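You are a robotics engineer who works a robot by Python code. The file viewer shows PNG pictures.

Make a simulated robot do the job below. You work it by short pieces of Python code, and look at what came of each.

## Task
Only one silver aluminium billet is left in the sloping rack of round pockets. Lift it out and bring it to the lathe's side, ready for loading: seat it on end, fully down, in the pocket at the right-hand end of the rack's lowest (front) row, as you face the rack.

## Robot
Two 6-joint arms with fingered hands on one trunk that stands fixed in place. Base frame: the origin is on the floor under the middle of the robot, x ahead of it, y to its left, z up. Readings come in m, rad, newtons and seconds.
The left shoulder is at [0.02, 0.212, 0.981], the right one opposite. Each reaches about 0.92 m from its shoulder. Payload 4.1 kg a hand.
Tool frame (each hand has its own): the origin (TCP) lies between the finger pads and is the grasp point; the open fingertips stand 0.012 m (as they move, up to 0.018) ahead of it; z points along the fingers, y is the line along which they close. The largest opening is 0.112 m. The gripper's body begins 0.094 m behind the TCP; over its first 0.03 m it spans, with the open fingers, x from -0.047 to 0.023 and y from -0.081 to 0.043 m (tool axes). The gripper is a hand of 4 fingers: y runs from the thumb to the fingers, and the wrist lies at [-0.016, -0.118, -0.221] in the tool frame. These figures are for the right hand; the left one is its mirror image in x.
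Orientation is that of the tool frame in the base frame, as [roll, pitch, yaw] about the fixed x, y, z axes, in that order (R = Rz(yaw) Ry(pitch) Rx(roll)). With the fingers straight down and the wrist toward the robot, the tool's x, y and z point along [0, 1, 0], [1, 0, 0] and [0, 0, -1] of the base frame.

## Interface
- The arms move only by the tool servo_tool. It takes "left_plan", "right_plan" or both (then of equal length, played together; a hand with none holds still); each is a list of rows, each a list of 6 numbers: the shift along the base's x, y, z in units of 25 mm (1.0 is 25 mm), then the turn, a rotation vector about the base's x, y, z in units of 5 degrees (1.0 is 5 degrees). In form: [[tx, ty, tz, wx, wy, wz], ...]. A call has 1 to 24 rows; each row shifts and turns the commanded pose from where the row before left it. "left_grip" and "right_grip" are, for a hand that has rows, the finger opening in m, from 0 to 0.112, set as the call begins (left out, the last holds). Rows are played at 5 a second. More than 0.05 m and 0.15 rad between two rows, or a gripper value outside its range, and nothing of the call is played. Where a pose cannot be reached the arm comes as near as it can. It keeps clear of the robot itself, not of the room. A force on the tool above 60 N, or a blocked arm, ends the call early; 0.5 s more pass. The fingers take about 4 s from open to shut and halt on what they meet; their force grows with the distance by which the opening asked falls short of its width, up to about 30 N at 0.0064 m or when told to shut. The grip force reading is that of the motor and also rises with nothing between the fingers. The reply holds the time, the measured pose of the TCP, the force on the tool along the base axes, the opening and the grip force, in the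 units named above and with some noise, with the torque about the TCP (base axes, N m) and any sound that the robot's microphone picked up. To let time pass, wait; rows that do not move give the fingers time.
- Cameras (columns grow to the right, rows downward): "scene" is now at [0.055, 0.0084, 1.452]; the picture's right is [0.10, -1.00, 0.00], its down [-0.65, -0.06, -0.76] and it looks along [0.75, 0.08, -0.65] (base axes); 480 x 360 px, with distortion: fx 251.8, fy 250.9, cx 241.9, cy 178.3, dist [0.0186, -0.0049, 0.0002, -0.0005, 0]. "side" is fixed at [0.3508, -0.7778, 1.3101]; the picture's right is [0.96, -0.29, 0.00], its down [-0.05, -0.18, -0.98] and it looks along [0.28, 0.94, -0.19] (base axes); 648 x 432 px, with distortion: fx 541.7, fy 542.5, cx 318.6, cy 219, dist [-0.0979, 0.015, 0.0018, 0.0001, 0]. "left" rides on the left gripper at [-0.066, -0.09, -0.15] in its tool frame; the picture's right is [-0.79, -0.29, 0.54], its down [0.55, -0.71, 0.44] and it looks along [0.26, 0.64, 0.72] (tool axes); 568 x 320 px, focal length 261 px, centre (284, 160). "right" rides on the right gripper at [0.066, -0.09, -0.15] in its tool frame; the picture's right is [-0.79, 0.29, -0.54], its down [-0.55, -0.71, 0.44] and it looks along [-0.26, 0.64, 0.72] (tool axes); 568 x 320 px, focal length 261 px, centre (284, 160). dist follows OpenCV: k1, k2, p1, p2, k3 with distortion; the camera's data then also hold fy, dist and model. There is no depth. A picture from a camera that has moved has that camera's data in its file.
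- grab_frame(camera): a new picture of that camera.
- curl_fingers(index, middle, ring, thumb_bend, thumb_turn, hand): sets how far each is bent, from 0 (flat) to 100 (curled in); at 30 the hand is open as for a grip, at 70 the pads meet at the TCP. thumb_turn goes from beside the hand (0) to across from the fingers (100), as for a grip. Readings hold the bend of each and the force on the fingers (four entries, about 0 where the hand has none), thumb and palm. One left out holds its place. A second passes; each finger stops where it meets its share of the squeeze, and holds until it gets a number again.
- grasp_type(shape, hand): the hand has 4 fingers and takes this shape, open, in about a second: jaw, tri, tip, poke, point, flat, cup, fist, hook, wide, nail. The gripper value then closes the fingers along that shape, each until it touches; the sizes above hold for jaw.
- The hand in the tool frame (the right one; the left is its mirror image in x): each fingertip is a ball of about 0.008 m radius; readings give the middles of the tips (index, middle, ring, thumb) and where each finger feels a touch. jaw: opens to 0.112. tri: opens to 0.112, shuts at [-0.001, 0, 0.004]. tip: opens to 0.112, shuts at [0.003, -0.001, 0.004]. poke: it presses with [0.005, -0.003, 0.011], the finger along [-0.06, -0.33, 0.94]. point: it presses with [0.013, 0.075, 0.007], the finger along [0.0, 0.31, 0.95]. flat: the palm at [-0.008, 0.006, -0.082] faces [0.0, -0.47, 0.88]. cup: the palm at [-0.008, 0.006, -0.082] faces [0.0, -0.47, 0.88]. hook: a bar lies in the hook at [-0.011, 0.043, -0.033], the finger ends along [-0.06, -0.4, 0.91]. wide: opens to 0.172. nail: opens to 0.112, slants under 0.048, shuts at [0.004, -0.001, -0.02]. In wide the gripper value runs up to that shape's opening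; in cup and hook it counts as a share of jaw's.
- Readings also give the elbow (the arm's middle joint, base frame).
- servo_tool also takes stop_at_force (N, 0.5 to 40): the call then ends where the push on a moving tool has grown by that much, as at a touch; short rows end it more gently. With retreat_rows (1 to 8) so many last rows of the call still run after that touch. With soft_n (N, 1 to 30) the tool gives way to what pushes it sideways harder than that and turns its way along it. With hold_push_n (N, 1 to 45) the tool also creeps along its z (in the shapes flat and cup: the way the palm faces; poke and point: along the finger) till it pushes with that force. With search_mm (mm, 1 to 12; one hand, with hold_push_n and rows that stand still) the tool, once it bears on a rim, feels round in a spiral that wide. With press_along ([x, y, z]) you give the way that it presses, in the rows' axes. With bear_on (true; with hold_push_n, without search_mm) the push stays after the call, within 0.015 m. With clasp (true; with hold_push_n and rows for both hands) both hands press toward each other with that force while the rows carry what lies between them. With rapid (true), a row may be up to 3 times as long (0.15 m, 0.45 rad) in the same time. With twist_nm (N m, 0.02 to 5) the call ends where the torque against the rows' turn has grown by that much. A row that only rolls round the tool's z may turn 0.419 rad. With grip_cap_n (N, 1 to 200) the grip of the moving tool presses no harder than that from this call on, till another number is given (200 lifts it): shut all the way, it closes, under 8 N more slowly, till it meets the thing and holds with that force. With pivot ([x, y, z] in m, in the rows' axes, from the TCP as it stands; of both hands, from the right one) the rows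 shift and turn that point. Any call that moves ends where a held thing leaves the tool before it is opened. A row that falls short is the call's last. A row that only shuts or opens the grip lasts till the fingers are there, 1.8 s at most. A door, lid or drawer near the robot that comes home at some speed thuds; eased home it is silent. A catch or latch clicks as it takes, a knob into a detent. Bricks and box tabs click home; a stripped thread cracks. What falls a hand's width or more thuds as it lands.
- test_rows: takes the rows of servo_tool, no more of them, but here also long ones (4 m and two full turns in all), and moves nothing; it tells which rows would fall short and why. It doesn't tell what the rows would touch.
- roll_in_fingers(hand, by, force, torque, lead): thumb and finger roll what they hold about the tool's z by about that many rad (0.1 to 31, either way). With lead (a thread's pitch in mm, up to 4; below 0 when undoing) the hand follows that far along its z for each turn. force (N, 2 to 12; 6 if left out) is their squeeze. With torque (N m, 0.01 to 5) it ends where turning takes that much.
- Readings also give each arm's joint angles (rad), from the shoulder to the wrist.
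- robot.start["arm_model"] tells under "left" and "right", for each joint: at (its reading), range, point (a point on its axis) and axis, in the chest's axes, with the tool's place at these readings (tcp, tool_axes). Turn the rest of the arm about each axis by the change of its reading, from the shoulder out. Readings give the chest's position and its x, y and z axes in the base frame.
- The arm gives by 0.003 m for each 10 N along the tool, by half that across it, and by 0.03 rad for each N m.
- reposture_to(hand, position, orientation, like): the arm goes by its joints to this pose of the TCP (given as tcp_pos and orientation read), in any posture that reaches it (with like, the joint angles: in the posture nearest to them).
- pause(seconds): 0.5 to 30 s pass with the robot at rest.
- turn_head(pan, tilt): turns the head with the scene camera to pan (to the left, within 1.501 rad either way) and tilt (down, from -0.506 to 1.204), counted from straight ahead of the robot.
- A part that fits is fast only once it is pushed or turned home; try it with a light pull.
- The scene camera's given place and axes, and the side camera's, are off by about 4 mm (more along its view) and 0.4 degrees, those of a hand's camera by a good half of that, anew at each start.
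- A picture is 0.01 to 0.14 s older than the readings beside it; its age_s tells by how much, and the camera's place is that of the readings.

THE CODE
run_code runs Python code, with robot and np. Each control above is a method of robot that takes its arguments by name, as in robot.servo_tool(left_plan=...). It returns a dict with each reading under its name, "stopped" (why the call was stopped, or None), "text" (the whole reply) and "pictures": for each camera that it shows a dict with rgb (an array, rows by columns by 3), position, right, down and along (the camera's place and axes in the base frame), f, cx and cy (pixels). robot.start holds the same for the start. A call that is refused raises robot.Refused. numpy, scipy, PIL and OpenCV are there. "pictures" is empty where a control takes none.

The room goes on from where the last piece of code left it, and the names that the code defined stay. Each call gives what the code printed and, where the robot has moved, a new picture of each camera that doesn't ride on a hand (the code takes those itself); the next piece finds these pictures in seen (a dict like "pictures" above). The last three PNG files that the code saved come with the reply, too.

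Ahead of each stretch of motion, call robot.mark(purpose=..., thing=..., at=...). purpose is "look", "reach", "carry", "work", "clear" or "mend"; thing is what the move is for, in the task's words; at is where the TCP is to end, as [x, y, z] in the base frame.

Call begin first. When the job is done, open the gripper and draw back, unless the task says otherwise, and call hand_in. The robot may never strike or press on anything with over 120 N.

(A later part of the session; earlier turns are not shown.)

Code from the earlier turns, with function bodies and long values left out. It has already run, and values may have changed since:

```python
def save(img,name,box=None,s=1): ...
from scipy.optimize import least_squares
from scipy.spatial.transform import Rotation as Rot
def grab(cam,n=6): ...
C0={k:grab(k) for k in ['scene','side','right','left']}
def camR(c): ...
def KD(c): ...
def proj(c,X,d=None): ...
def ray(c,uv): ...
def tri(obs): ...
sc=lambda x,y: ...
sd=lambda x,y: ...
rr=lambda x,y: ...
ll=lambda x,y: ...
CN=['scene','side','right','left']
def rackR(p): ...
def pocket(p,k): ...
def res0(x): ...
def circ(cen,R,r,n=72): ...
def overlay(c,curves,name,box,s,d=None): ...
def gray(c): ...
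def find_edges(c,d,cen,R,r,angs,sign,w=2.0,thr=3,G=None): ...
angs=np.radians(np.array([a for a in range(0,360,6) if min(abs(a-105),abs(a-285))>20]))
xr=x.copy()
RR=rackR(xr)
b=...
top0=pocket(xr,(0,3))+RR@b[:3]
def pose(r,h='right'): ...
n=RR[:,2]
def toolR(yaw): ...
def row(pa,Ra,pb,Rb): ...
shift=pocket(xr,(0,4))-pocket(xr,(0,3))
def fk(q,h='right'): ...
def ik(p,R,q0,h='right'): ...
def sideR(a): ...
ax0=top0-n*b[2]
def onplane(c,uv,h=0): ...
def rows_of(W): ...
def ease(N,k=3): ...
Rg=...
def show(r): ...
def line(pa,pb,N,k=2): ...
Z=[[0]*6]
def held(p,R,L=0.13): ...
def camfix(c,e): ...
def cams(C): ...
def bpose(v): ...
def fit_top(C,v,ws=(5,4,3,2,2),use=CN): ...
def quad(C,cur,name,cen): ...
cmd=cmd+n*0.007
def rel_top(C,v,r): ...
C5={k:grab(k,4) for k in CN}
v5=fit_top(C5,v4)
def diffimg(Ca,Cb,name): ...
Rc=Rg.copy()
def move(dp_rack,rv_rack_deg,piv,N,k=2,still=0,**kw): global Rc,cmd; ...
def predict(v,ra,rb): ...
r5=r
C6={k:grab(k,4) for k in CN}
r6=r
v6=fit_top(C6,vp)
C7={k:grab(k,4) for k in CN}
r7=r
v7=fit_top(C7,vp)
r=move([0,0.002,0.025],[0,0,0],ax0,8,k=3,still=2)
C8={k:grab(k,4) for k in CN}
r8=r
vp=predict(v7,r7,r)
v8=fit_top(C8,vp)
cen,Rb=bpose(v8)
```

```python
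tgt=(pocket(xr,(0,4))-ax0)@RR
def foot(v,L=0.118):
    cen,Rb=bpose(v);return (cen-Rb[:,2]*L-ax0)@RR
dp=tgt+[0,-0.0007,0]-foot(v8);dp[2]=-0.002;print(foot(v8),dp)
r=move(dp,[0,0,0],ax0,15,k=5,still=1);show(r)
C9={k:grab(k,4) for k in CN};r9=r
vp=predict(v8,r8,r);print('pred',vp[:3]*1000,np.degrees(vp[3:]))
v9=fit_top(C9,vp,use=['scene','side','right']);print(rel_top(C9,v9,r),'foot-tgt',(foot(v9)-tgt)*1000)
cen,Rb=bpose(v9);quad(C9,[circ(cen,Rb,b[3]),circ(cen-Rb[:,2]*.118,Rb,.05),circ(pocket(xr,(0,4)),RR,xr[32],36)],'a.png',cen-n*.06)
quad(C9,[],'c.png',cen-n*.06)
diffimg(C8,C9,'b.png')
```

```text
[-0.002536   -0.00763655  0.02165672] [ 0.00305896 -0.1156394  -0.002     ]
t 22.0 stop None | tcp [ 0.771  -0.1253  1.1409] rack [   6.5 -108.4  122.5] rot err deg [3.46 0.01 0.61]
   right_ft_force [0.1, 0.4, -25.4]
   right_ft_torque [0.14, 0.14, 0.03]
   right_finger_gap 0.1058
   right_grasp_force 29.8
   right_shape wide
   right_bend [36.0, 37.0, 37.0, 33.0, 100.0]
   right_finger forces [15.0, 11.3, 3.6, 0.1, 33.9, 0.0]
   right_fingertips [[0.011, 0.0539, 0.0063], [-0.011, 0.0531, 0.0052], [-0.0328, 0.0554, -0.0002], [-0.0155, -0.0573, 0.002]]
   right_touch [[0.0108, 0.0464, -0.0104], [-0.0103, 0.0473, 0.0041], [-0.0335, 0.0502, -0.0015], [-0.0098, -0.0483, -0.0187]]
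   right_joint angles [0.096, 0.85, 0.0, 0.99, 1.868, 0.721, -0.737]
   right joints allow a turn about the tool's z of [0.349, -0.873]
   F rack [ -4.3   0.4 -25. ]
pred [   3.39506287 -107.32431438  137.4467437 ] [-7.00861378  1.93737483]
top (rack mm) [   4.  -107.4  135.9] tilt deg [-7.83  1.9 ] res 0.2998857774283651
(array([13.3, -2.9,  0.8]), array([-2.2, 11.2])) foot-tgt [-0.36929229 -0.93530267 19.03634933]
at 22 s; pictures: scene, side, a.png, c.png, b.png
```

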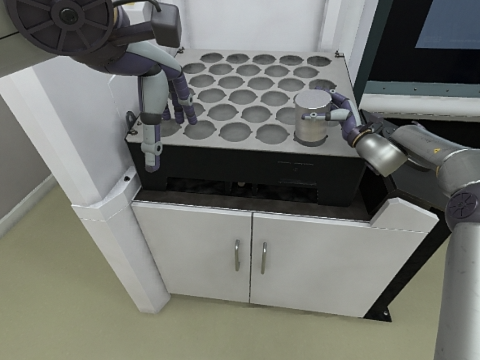

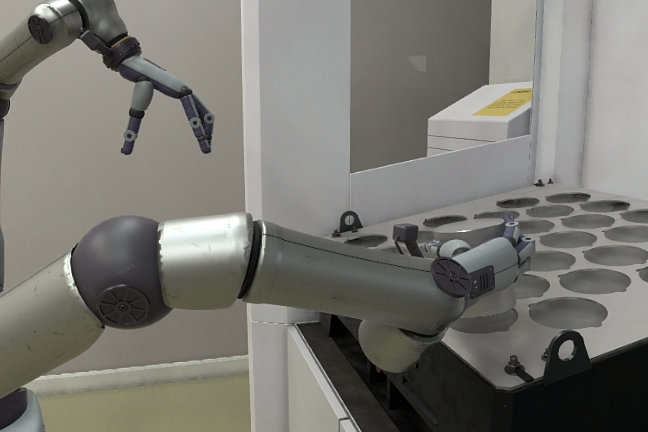

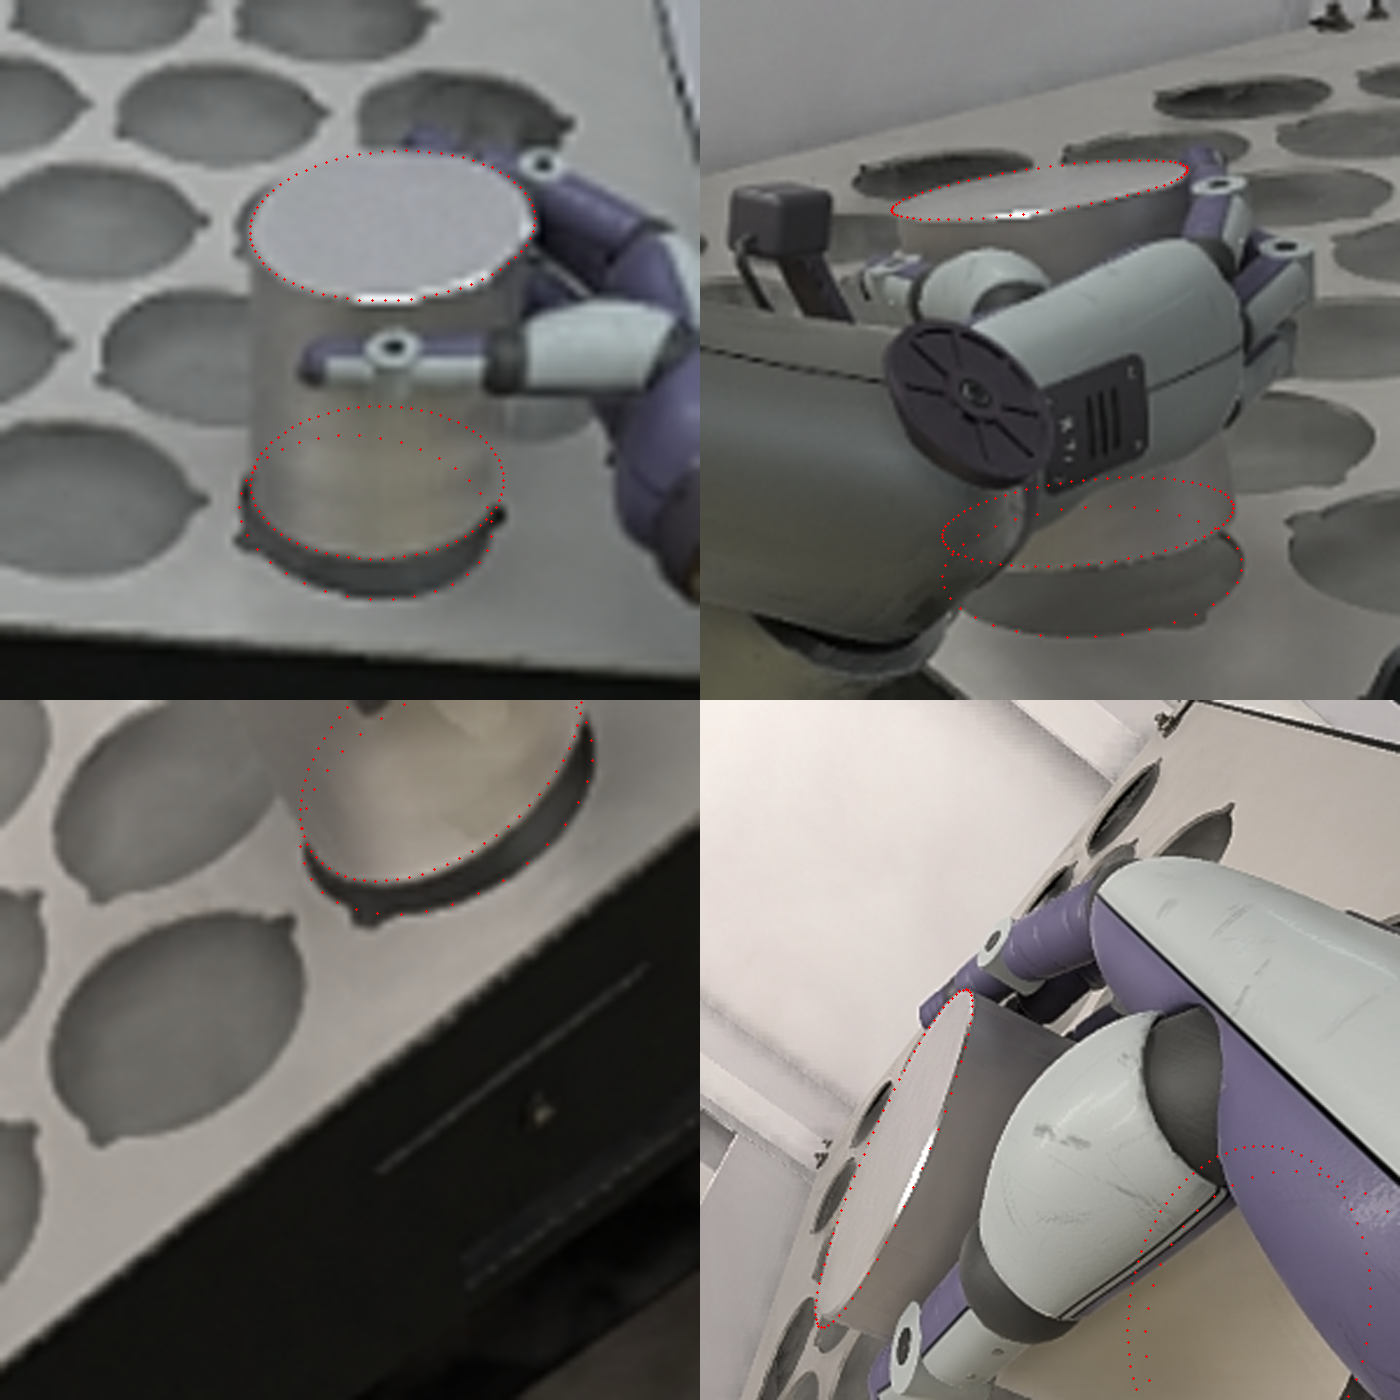

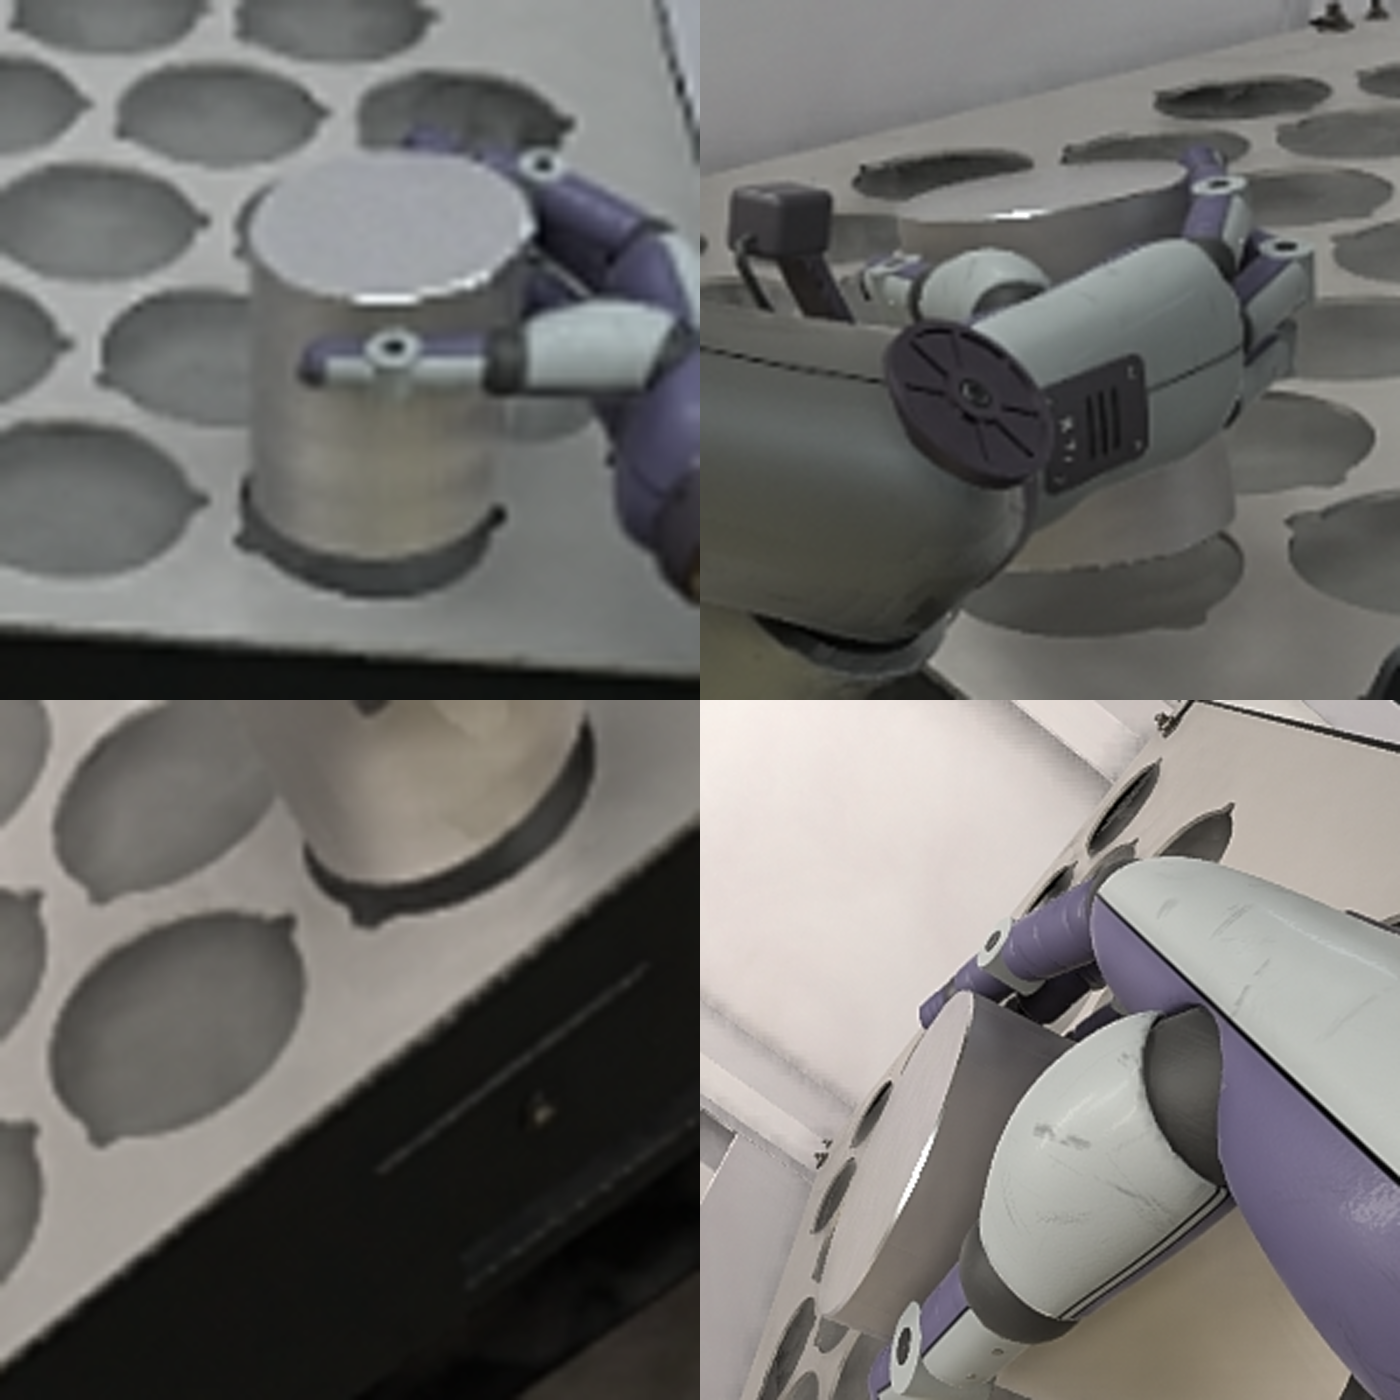

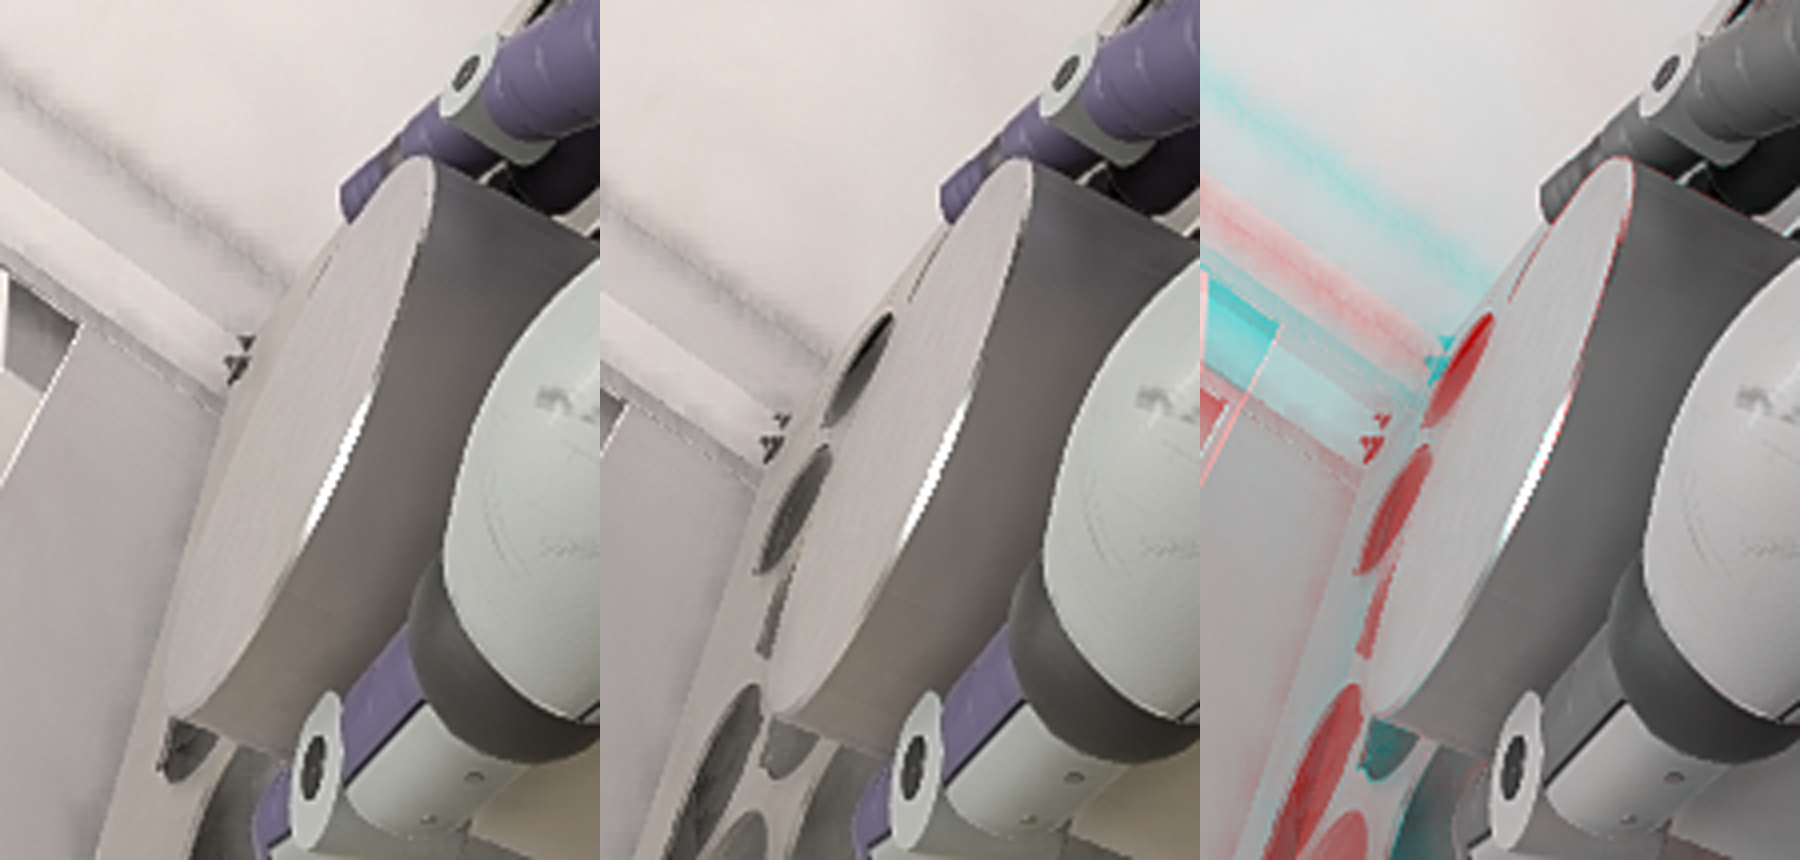

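```python
print('cabinet horn',tri([(C0['scene'],np.array([389,199.])),(C0['right'],rr(560,372))]))
print('wrist',fk(r['right_joint angles'])[2][5:].round(3))
def fit_foot(C,v,arcs):
    cs=cams(C);cen,Rb=bpose(v);f0=foot(v,0.1185)
    for it in range(3):
        c0=ax0+RR@f0
        EE={k:find_edges(*cs[k],c0,Rb,0.05,np.radians(np.arange(*a,2.)),-1,w=2,thr=2) for k,a in arcs.items()}
        def f(x):
            return np.concatenate([((proj(cs[k][0],ax0+RR@x+.05*(np.outer(np.cos(E_[:,0]),Rb[:,0])+np.outer(np.sin(E_[:,0]),Rb[:,1])),cs[k][1])-E_[:,1:3])*E_[:,3:5]).sum(1)/.3 for k,E_ in EE.items()])
        s=least_squares(f,f0,loss='cauchy',x_scale=.01);f0=s.x
    return f0,np.std(s.fun)*.3,{k:len(e) for k,e in EE.items()}
f9,e,cnt=fit_foot(C9,v9,{'scene':(105,240),'side':(235,315),'left':(85,220)});print((f9-tgt)*1000,e,cnt)
# the end pocket's own near arc, same method, in the first pictures
cs=cams(C0);x_=tgt.copy()
EE={k:find_edges(*cs[k],pocket(xr,(0,4)),RR,xr[32],angs,1) for k in CN}
for k,E_ in EE.items():
    X=pocket(xr,(0,4))+xr[32]*(np.outer(np.cos(E_[:,0]),RR[:,0])+np.outer(np.sin(E_[:,0]),RR[:,1]))
    print(k,[(int(round(np.degrees(a))),round(float(d),1)) for a,d in zip(E_[::3,0],((E_[:,1:3]-proj(cs[k][0],X,cs[k][1]))*E_[:,3:5]).sum(1)[::3])])
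```

```text
cabinet horn (array([ 0.60739769, -0.35878283,  0.93284378]), [array([-1. , -0.5]), array([0.5, 1. ])])
wrist [[ 0.587 -0.287  1.081]
 [ 0.645 -0.25   1.093]]
[-0.89898002 -0.9923168  17.93405798] 0.30891808383500374 {'scene': 68, 'side': 36, 'left': 68}
scene [(0, -0.7), (18, -0.7), (36, -0.3), (54, 0.4), (72, 0.3), (126, 0.3), (144, 0.0), (162, -0.2), (180, -0.1), (198, 0.1), (216, -0.1), (234, -0.1), (252, 0.0), (306, 0.1), (324, 0.1), (342, -0.4)]
side [(0, 0.5), (18, 0.5), (36, -1.8), (132, 0.3), (150, 0.0), (168, 0.1), (186, 0.1), (204, -0.1), (222, 0.1), (240, 0.2), (258, 0.0), (312, 0.3), (330, 0.4), (348, 0.6)]
right [(0, -0.3), (18, -0.8), (36, -0.7), (54, -0.7), (72, -0.1), (126, 0.1), (144, -0.2), (162, -0.2), (180, -0.1), (198, -0.2), (216, -0.4), (234, -0.1), (252, 0.0), (306, 0.1), (324, -0.2), (342, -0.4)]
left [(0, -1.0), (18, -0.9), (36, -0.6), (54, 0.0), (72, 0.1), (126, 0.0), (144, -0.2), (162, -0.2), (180, -0.2), (198, -0.2), (216, 0.0), (234, -0.1), (252, 0.0)]
at 22 s; pictures: none, as the robot has not moved
```

```python
r=move([0.0006,0.0003,-0.028],[0,0,0],ax0,9,k=3,stop_at_force=6);show(r)
C10={k:grab(k,4) for k in CN};r10=r
vp=predict(v9,r9,r);print('pred',vp[:3]*1000,np.degrees(vp[3:]))
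v10=fit_top(C10,vp,use=['scene','side','right']);print(rel_top(C10,v10,r),'foot-tgt',(foot(v10)-tgt)*1000)
cen,Rb=bpose(v10);quad(C10,[circ(cen,Rb,b[3])],'a.png',cen-n*.06)
```

```text
t 24.8 stop None | tcp [ 0.7755 -0.1258  1.114 ] rack [   6.3 -108.8   95.2] rot err deg [ 3.54 -0.26  0.67]
   right_ft_force [-0.7, 0.5, -24.7]
   right_ft_torque [0.16, 0.14, -0.02]
   right_finger_gap 0.1058
   right_grasp_force 30.5
   right_shape wide
   right_bend [36.0, 37.0, 37.0, 33.0, 100.0]
   right_finger forces [14.9, 11.3, 3.7, 0.0, 33.9, 0.1]
   right_fingertips [[0.011, 0.0539, 0.0063], [-0.011, 0.0531, 0.0052], [-0.0328, 0.0554, -0.0002], [-0.0155, -0.0573, 0.002]]
   right_touch [[0.0103, 0.0462, -0.011], [-0.0108, 0.0485, 0.0049], [-0.0326, 0.0491, -0.0032], [-0.0102, -0.0478, -0.0193]]
   right_joint angles [0.113, 0.899, 0.0, 0.984, 1.906, 0.752, -0.792]
   right joints allow a turn about the tool's z of [0.349, -0.873]
   F rack [ -5.    0.5 -24.2]
pred [   3.77242834 -107.85844364  108.58614718] [-7.71310144  1.61445438]
top (rack mm) [   6.  -106.   108.3] tilt deg [-7.57  1.74] res 0.29267680755829456
(array([12.9, -1.5,  3.2]), array([-2. , 11.1])) foot-tgt [ 1.89208076  1.0047419  -8.61823388]
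at 25 s; pictures: scene, side, a.png
```

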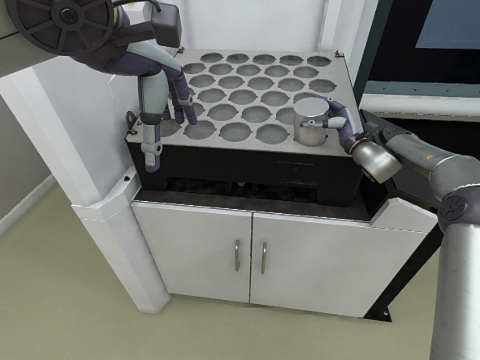

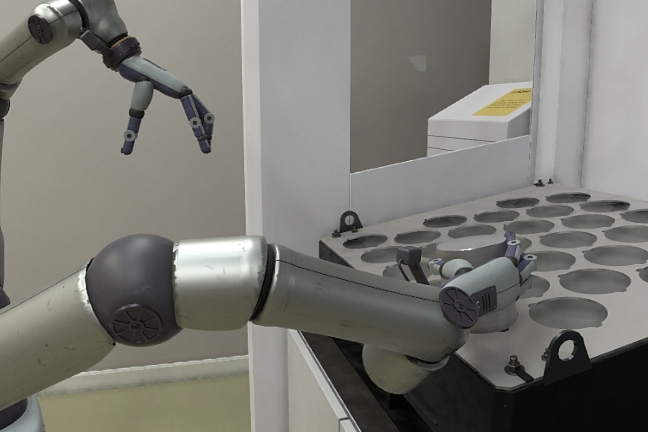

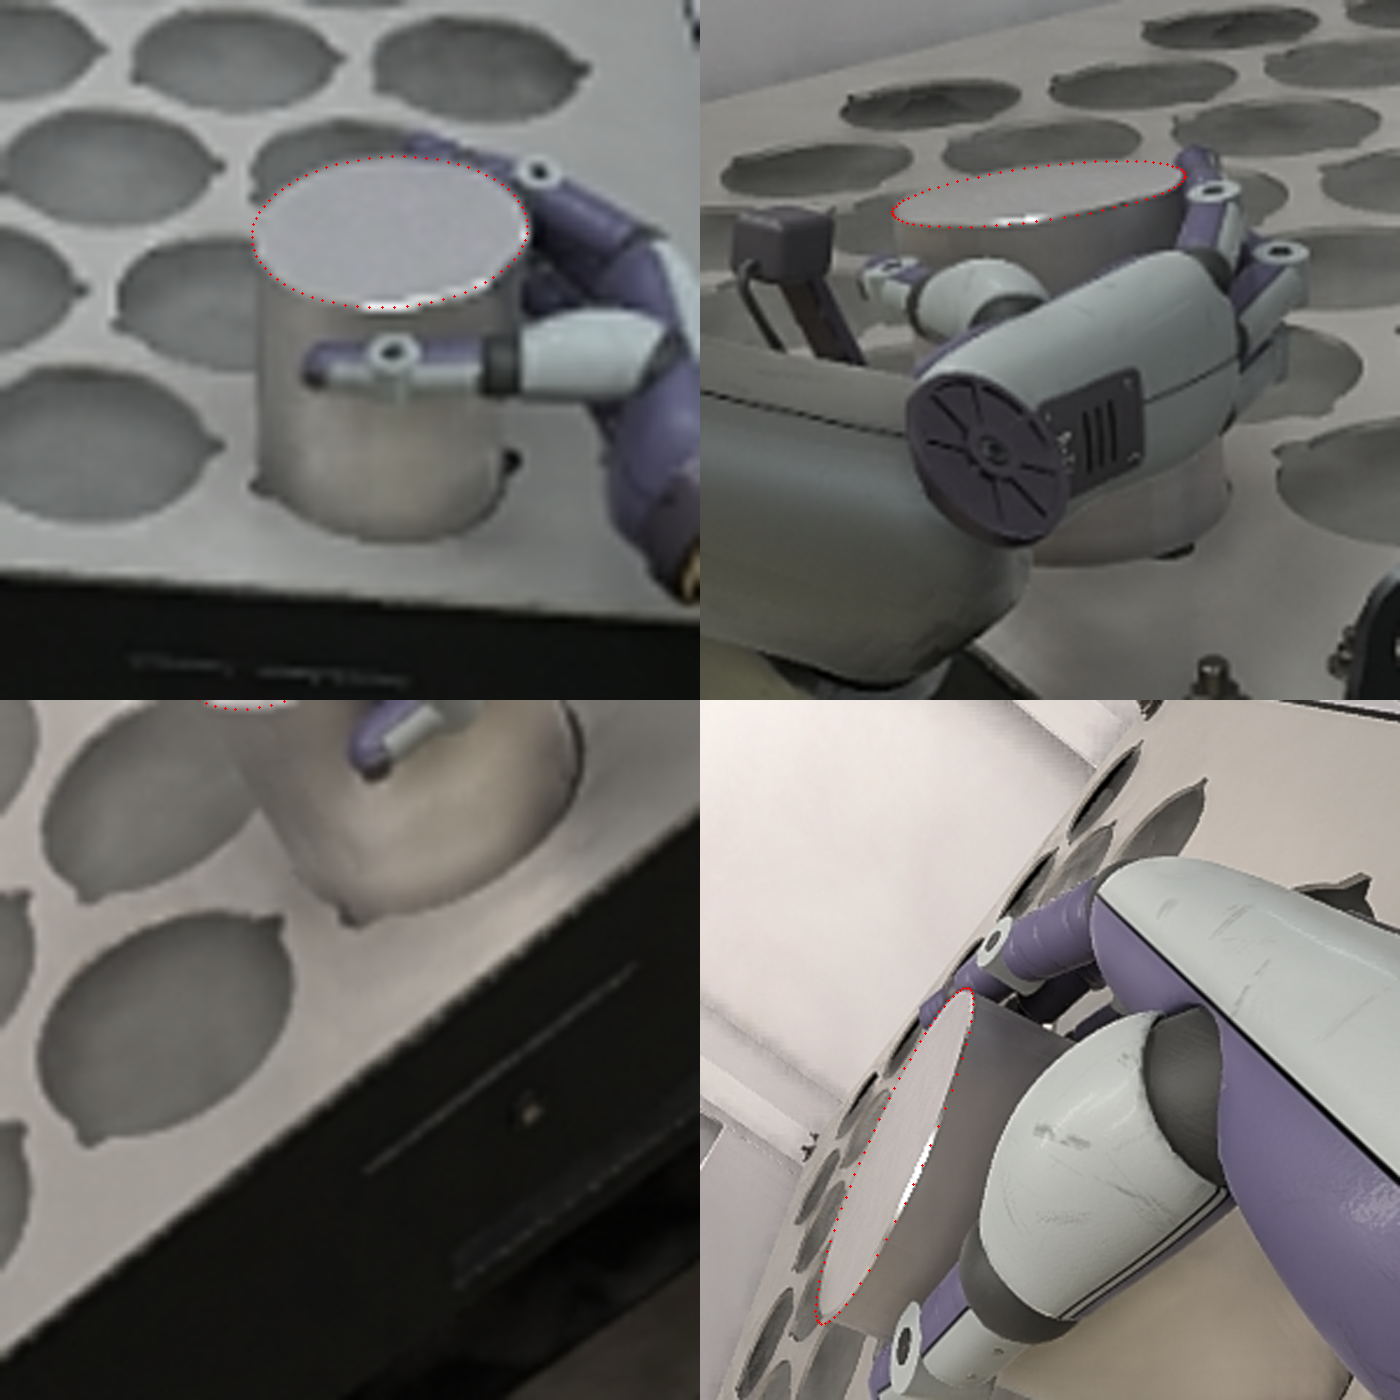

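```python
r=move([-0.0035,-0.0115,-0.016],[0,0,0],ax0,8,k=2,still=2,stop_at_force=30);show(r)
C11={k:grab(k,4) for k in CN};r11=r
v11=fit_top(C11,np.r_[tgt+[0,0,0.0997],0,0],use=['scene','side','right']);print(rel_top(C11,v11,r),'top-tgt',(v11[:3]-tgt)*1000)
cen,Rb=bpose(v11);quad(C11,[circ(top0+shift,RR,b[3])],'a.png',cen-n*.06)
```

```text
t 27.0 stop None | tcp [ 0.776  -0.1386  1.1033] rack [   5.2 -121.5   84.5] rot err deg [ 4.23 -1.12  0.68]
   right_ft_force [-0.9, -3.5, -11.4]
   right_mean force [-0.99, -2.84, -11.23]
   right_ft_torque [0.42, -0.26, -0.02]
   right_finger_gap 0.1059
   right_grasp_force 30.0
   right_shape wide
   right_bend [36.0, 37.0, 37.0, 32.0, 100.0]
   right_finger forces [19.5, 11.3, 4.1, 0.0, 34.7, 0.0]
   right_fingertips [[0.0106, 0.0539, 0.0056], [-0.011, 0.0531, 0.0052], [-0.0328, 0.054, 0.0015], [-0.0107, -0.058, 0.0021]]
   right_touch [[0.0108, 0.0475, -0.0112], [-0.0111, 0.0484, 0.0045], [-0.0331, 0.0483, 0.0], [-0.0078, -0.0477, -0.0188]]
   right_joint angles [0.145, 0.918, 0.0, 0.984, 1.927, 0.799, -0.82]
   right joints allow a turn about the tool's z of [1.222, -0.873]
   F rack [ -2.8  -3.5 -11.1]
top (rack mm) [   3.3 -121.   101.1] tilt deg [-1.74  0.68] res 0.2066277699432178
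(array([16.5, -2.2,  1.1]), array([-0.5,  6.2])) top-tgt [  2.73330899   1.5895875  101.0683652 ]
at 27 s; pictures: scene, side, a.png
```

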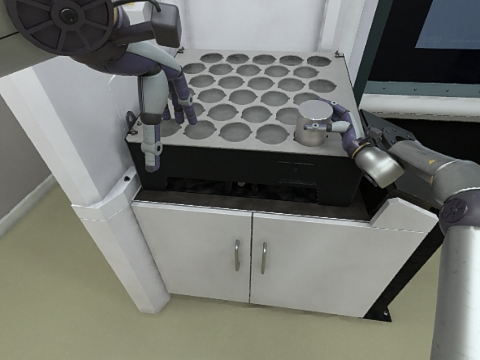

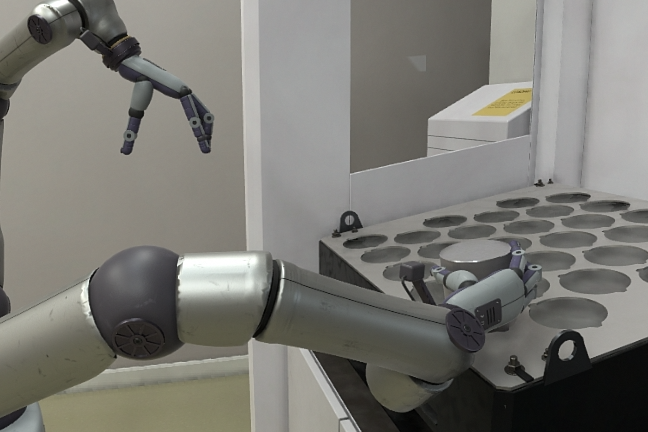

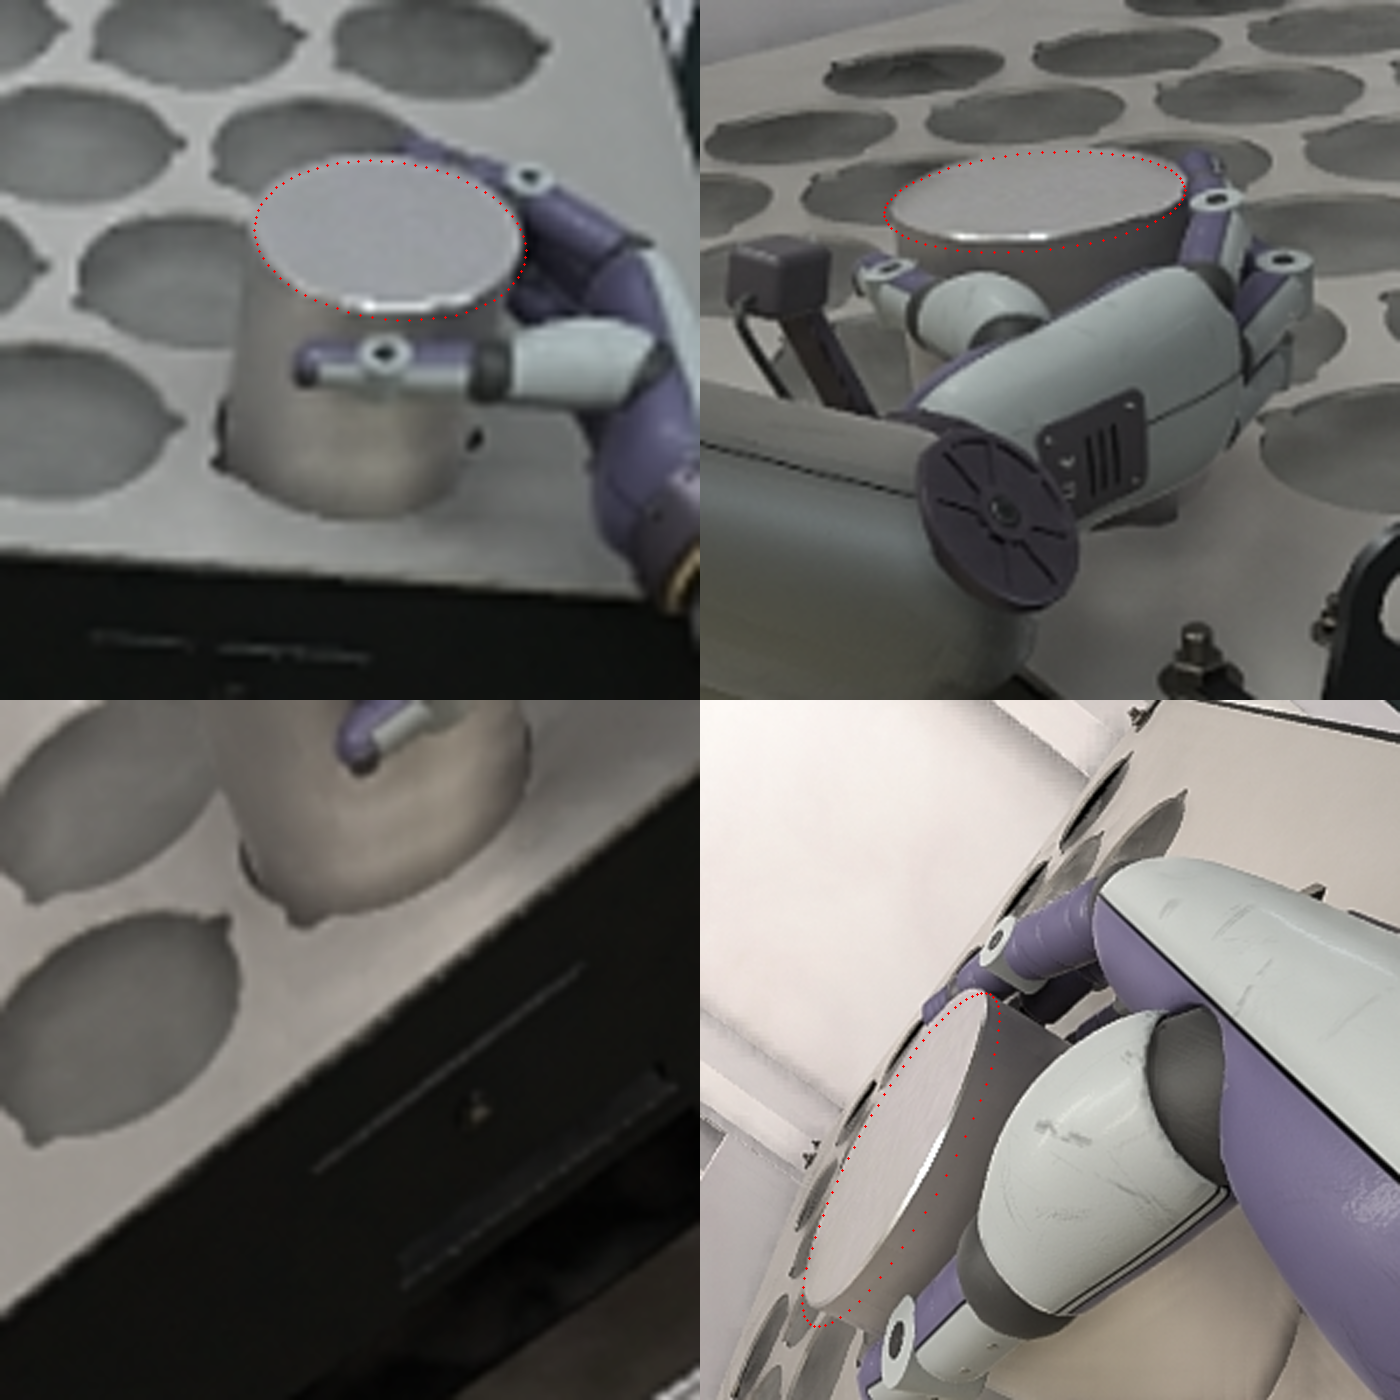

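```python
r=move([-0.002,-0.0025,-0.005],[0,0,0],ax0,3,k=2,still=2,stop_at_force=20);show(r)
C12={k:grab(k,4) for k in CN};r12=r
v12=fit_top(C12,np.r_[tgt+[0,0,0.0997],0,0],use=['scene','side','right']);print(rel_top(C12,v12,r),'top-tgt',(v12[:3]-tgt)*1000)
cen,Rb=bpose(v12);quad(C12,[circ(top0+shift,RR,b[3])],'a.png',cen-n*.06)
# plan the way out (no motion)
p12,R12=pose(r)
out1=-Rg[:,2]*0.085+n*0.045; out2=-Rg[:,2]*0.085+n*0.10+np.array([-0.11,0,0])
Wo=[(cmd+2*s*(1-s)*out1+s*s*out2,Rc) for s in ease(12,3)]
print(robot.test_rows(right_plan=rows_of(Wo))['text'])
tips=np.array([[0.013,0.0776,-0.0047],[-0.0363,0.0787,-0.0081],[0.0004,-0.0774,-0.0062],[0,-0.066,-0.028],[-0.033,0.066,-0.05]])
q=r['right_joint angles']
for w in Wo:
    X=((w[0]-cmd+p12)+tips@R12.T-pocket(xr,(0,4)))@RR
    d=np.hypot(np.maximum(np.hypot(X[:,0],X[:,1])-.05,0),np.maximum(X[:,2]-.1,0))-.009
    q,e=ik(*w,q);print((d*1000).round(0),fk(q)[2][5].round(3),q.round(2))
```

```text
t 28.2 stop None | tcp [ 0.7749 -0.1403  1.1005] rack [   3.7 -123.3   82. ] rot err deg [ 4.23 -1.24  0.51]
   right_ft_force [-1.3, -2.1, -4.6]
   right_mean force [-1.89, -3.28, -5.44]
   right_ft_torque [0.43, -0.18, 0.04]
   right_finger_gap 0.106
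   right_grasp_force 29.9
   right_shape wide
   right_bend [36.0, 37.0, 37.0, 33.0, 100.0]
   right_finger forces [19.7, 11.6, 4.6, 0.0, 33.9, 0.0]
   right_fingertips [[0.0103, 0.0546, 0.0053], [-0.011, 0.0531, 0.0052], [-0.0328, 0.054, 0.0015], [-0.0124, -0.0567, 0.0023]]
   right_touch [[0.0109, 0.0465, -0.0113], [-0.0108, 0.0498, 0.0041], [-0.0333, 0.0496, -0.0002], [-0.0099, -0.0509, -0.0064]]
   right_joint angles [0.152, 0.918, 0.0, 0.993, 1.936, 0.812, -0.831]
   right joints allow a turn about the tool's z of [1.222, -0.873]
   F rack [-2.  -2.1 -4.3]
top (rack mm) [   1.6 -124.3   99.7] tilt deg [-0.07 -0.05] res 0.30002374837654755
(array([17.8, -1.7, -0.3]), array([-0.5,  4.5])) top-tgt [ 1.10190337 -1.71804138 99.71623814]
every row is in reach
right fingertips at the last pose, as now bent (base frame): [[0.668, -0.234, 1.205], [0.67, -0.232, 1.183], [0.673, -0.234, 1.161], [0.568, -0.194, 1.166]]
[22. 23. 15. 10. 24.] [ 0.591 -0.301  1.03 ] [ 0.15  0.92  0.    1.    1.92  0.8  -0.83]
[23. 23. 16. 12. 28.] [ 0.589 -0.306  1.033] [ 0.16  0.91  0.    1.01  1.91  0.81 -0.82]
[24. 25. 19. 18. 34.] [ 0.583 -0.316  1.038] [ 0.17  0.89  0.    1.03  1.9   0.82 -0.81]
[29. 27. 28. 30. 43.] [ 0.573 -0.329  1.046] [ 0.19  0.85  0.    1.07  1.89  0.83 -0.8 ]
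[37. 30. 41. 45. 52.] [ 0.561 -0.341  1.055] [ 0.21  0.8   0.    1.11  1.88  0.85 -0.8 ]
[46. 34. 57. 62. 61.] [ 0.548 -0.351  1.064] [ 0.23  0.76  0.    1.17  1.88  0.87 -0.8 ]
[57. 38. 75. 81. 69.] [ 0.533 -0.36   1.073] [ 0.24  0.71  0.    1.22  1.87  0.88 -0.81]
[ 69.  43.  95. 101.  78.] [ 0.516 -0.367  1.083] [ 0.26  0.65  0.    1.29  1.87  0.9  -0.81]
[ 82.  52. 116. 122.  89.] [ 0.498 -0.372  1.092] [ 0.27  0.6   0.    1.36  1.88  0.92 -0.82]
[ 97.  63. 139. 143. 101.] [ 0.478 -0.376  1.103] [ 0.28  0.54  0.    1.43  1.88  0.93 -0.83]
[113.  78. 162. 166. 115.] [ 0.457 -0.379  1.113] [ 0.29  0.47  0.    1.5   1.88  0.94 -0.84]
[124.  88. 179. 182. 125.] [ 0.441 -0.379  1.12 ] [ 0.3   0.43  0.    1.56  1.88  0.95 -0.85]
[130.  94. 187. 191. 131.] [ 0.433 -0.379  1.124] [ 0.3   0.4   0.    1.58  1.88  0.95 -0.85]
at 28 s; pictures: scene, side, a.png
```

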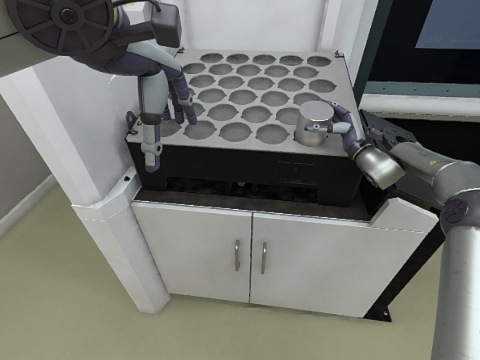

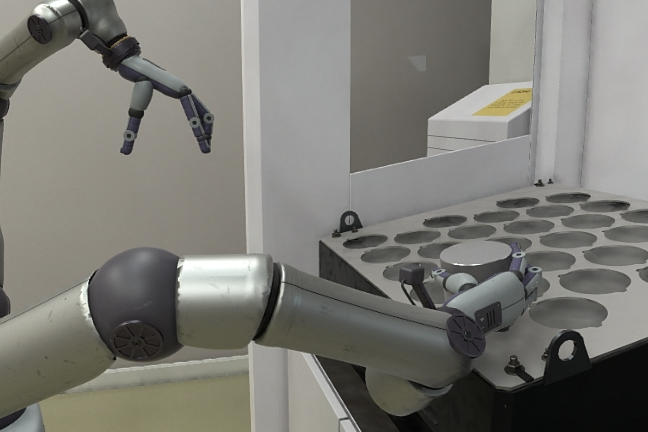

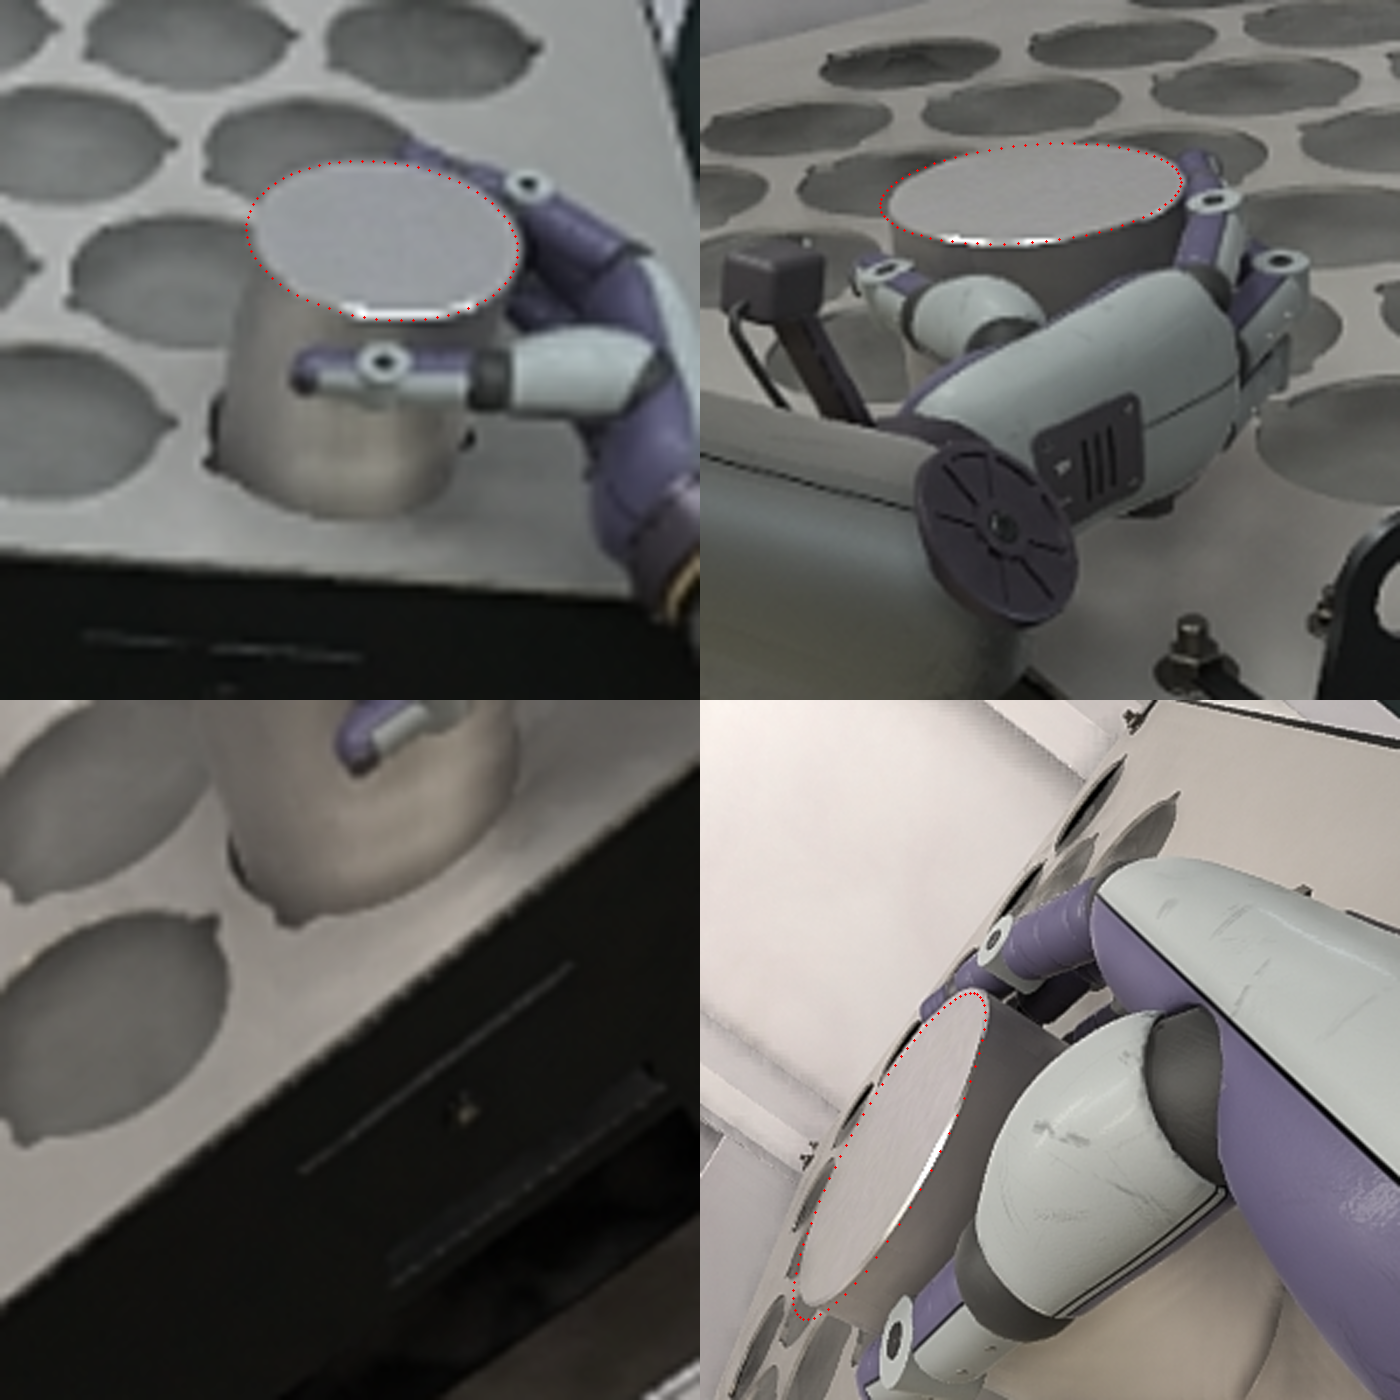

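```python
robot.mark(purpose='clear',thing='silver aluminium billet',at=Wo[-1][0].round(4).tolist())
r=robot.servo_tool(right_plan=Z,right_grip=0.135);show(r)
if r['right_finger_gap']>0.122 and max(r['right_finger forces'])<1:
    r=robot.servo_tool(right_plan=rows_of(Wo));cmd=Wo[-1][0];show(r)
C13={k:grab(k,4) for k in CN}
v13=fit_top(C13,np.r_[tgt+[0,0,0.0997],0,0],use=['scene','side']);print('top-tgt',(v13[:3]-tgt)*1000)
v00=fit_top(C0,np.r_[0,0,0.0997,0,0],use=['scene','side'])
cen,Rb=bpose(v13);quad(C13,[circ(top0+shift,RR,b[3])],'a.png',cen-n*.06)
overlay(C13['scene'],[],'b.png',(110,40,390,200),5)
```

```text
t 31.6 stop None | tcp [ 0.7744 -0.1405  1.1012] rack [   3.3 -123.5   82.7] rot err deg [ 3.61 -0.42  0.74]
   right_ft_force [-0.2, 0.5, 0.8]
   right_mean force [-0.23, -0.16, -2.22]
   right_ft_torque [-0.01, 0.0, -0.02]
   right_finger_gap 0.1347
   right_grasp_force 0.0
   right_shape wide
   right_bend [25.0, 24.0, 23.0, 1.0, 100.0]
   right_finger forces [0.0, 0.0, 0.1, 0.1, 0.0, 0.1]
   right_fingertips [[0.0128, 0.074, -0.0027], [-0.0114, 0.0754, -0.0027], [-0.0353, 0.0746, -0.0069], [-0.0002, -0.0765, -0.004]]
   right_joint angles [0.148, 0.911, 0.0, 0.99, 1.904, 0.792, -0.803]
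   right joints allow a turn about the tool's z of [1.222, -0.873]
   F rack [-0.1  0.5  0.8]
t 34.5 stop None | tcp [ 0.6162 -0.2161  1.1853] rack [-136.1 -202.8  192.6] rot err deg [ 3.57 -0.32  0.62]
   right_ft_force [1.2, 0.4, -0.2]
   right_ft_torque [0.0, -0.02, -0.02]
   right_finger_gap 0.1347
   right_grasp_force 0.0
   right_shape wide
   right_bend [25.0, 24.0, 23.0, 1.0, 100.0]
   right_finger forces [0.1, 0.1, 0.0, 0.0, 0.0, 0.1]
   right_fingertips [[0.0128, 0.074, -0.0027], [-0.0114, 0.0754, -0.0027], [-0.0353, 0.0746, -0.0069], [-0.0002, -0.0765, -0.004]]
   right_joint angles [0.295, 0.403, 0.0, 1.585, 1.883, 0.948, -0.855]
   right joints allow a turn about the tool's z of [1.92, -2.094]
   F rack [ 1.1  0.4 -0.4]
top (rack mm) [   0.5 -124.6   99.5] tilt deg [-0.27 -0.36] res 0.18729836537363936
top-tgt [ 0.01049589 -2.02010885 99.48924727]
top (rack mm) [ 0.4  0.1 99.5] tilt deg [ 0.26 -0.37] res 0.20181339420159108
at 34 s; pictures: scene, side, a.png, b.png
```

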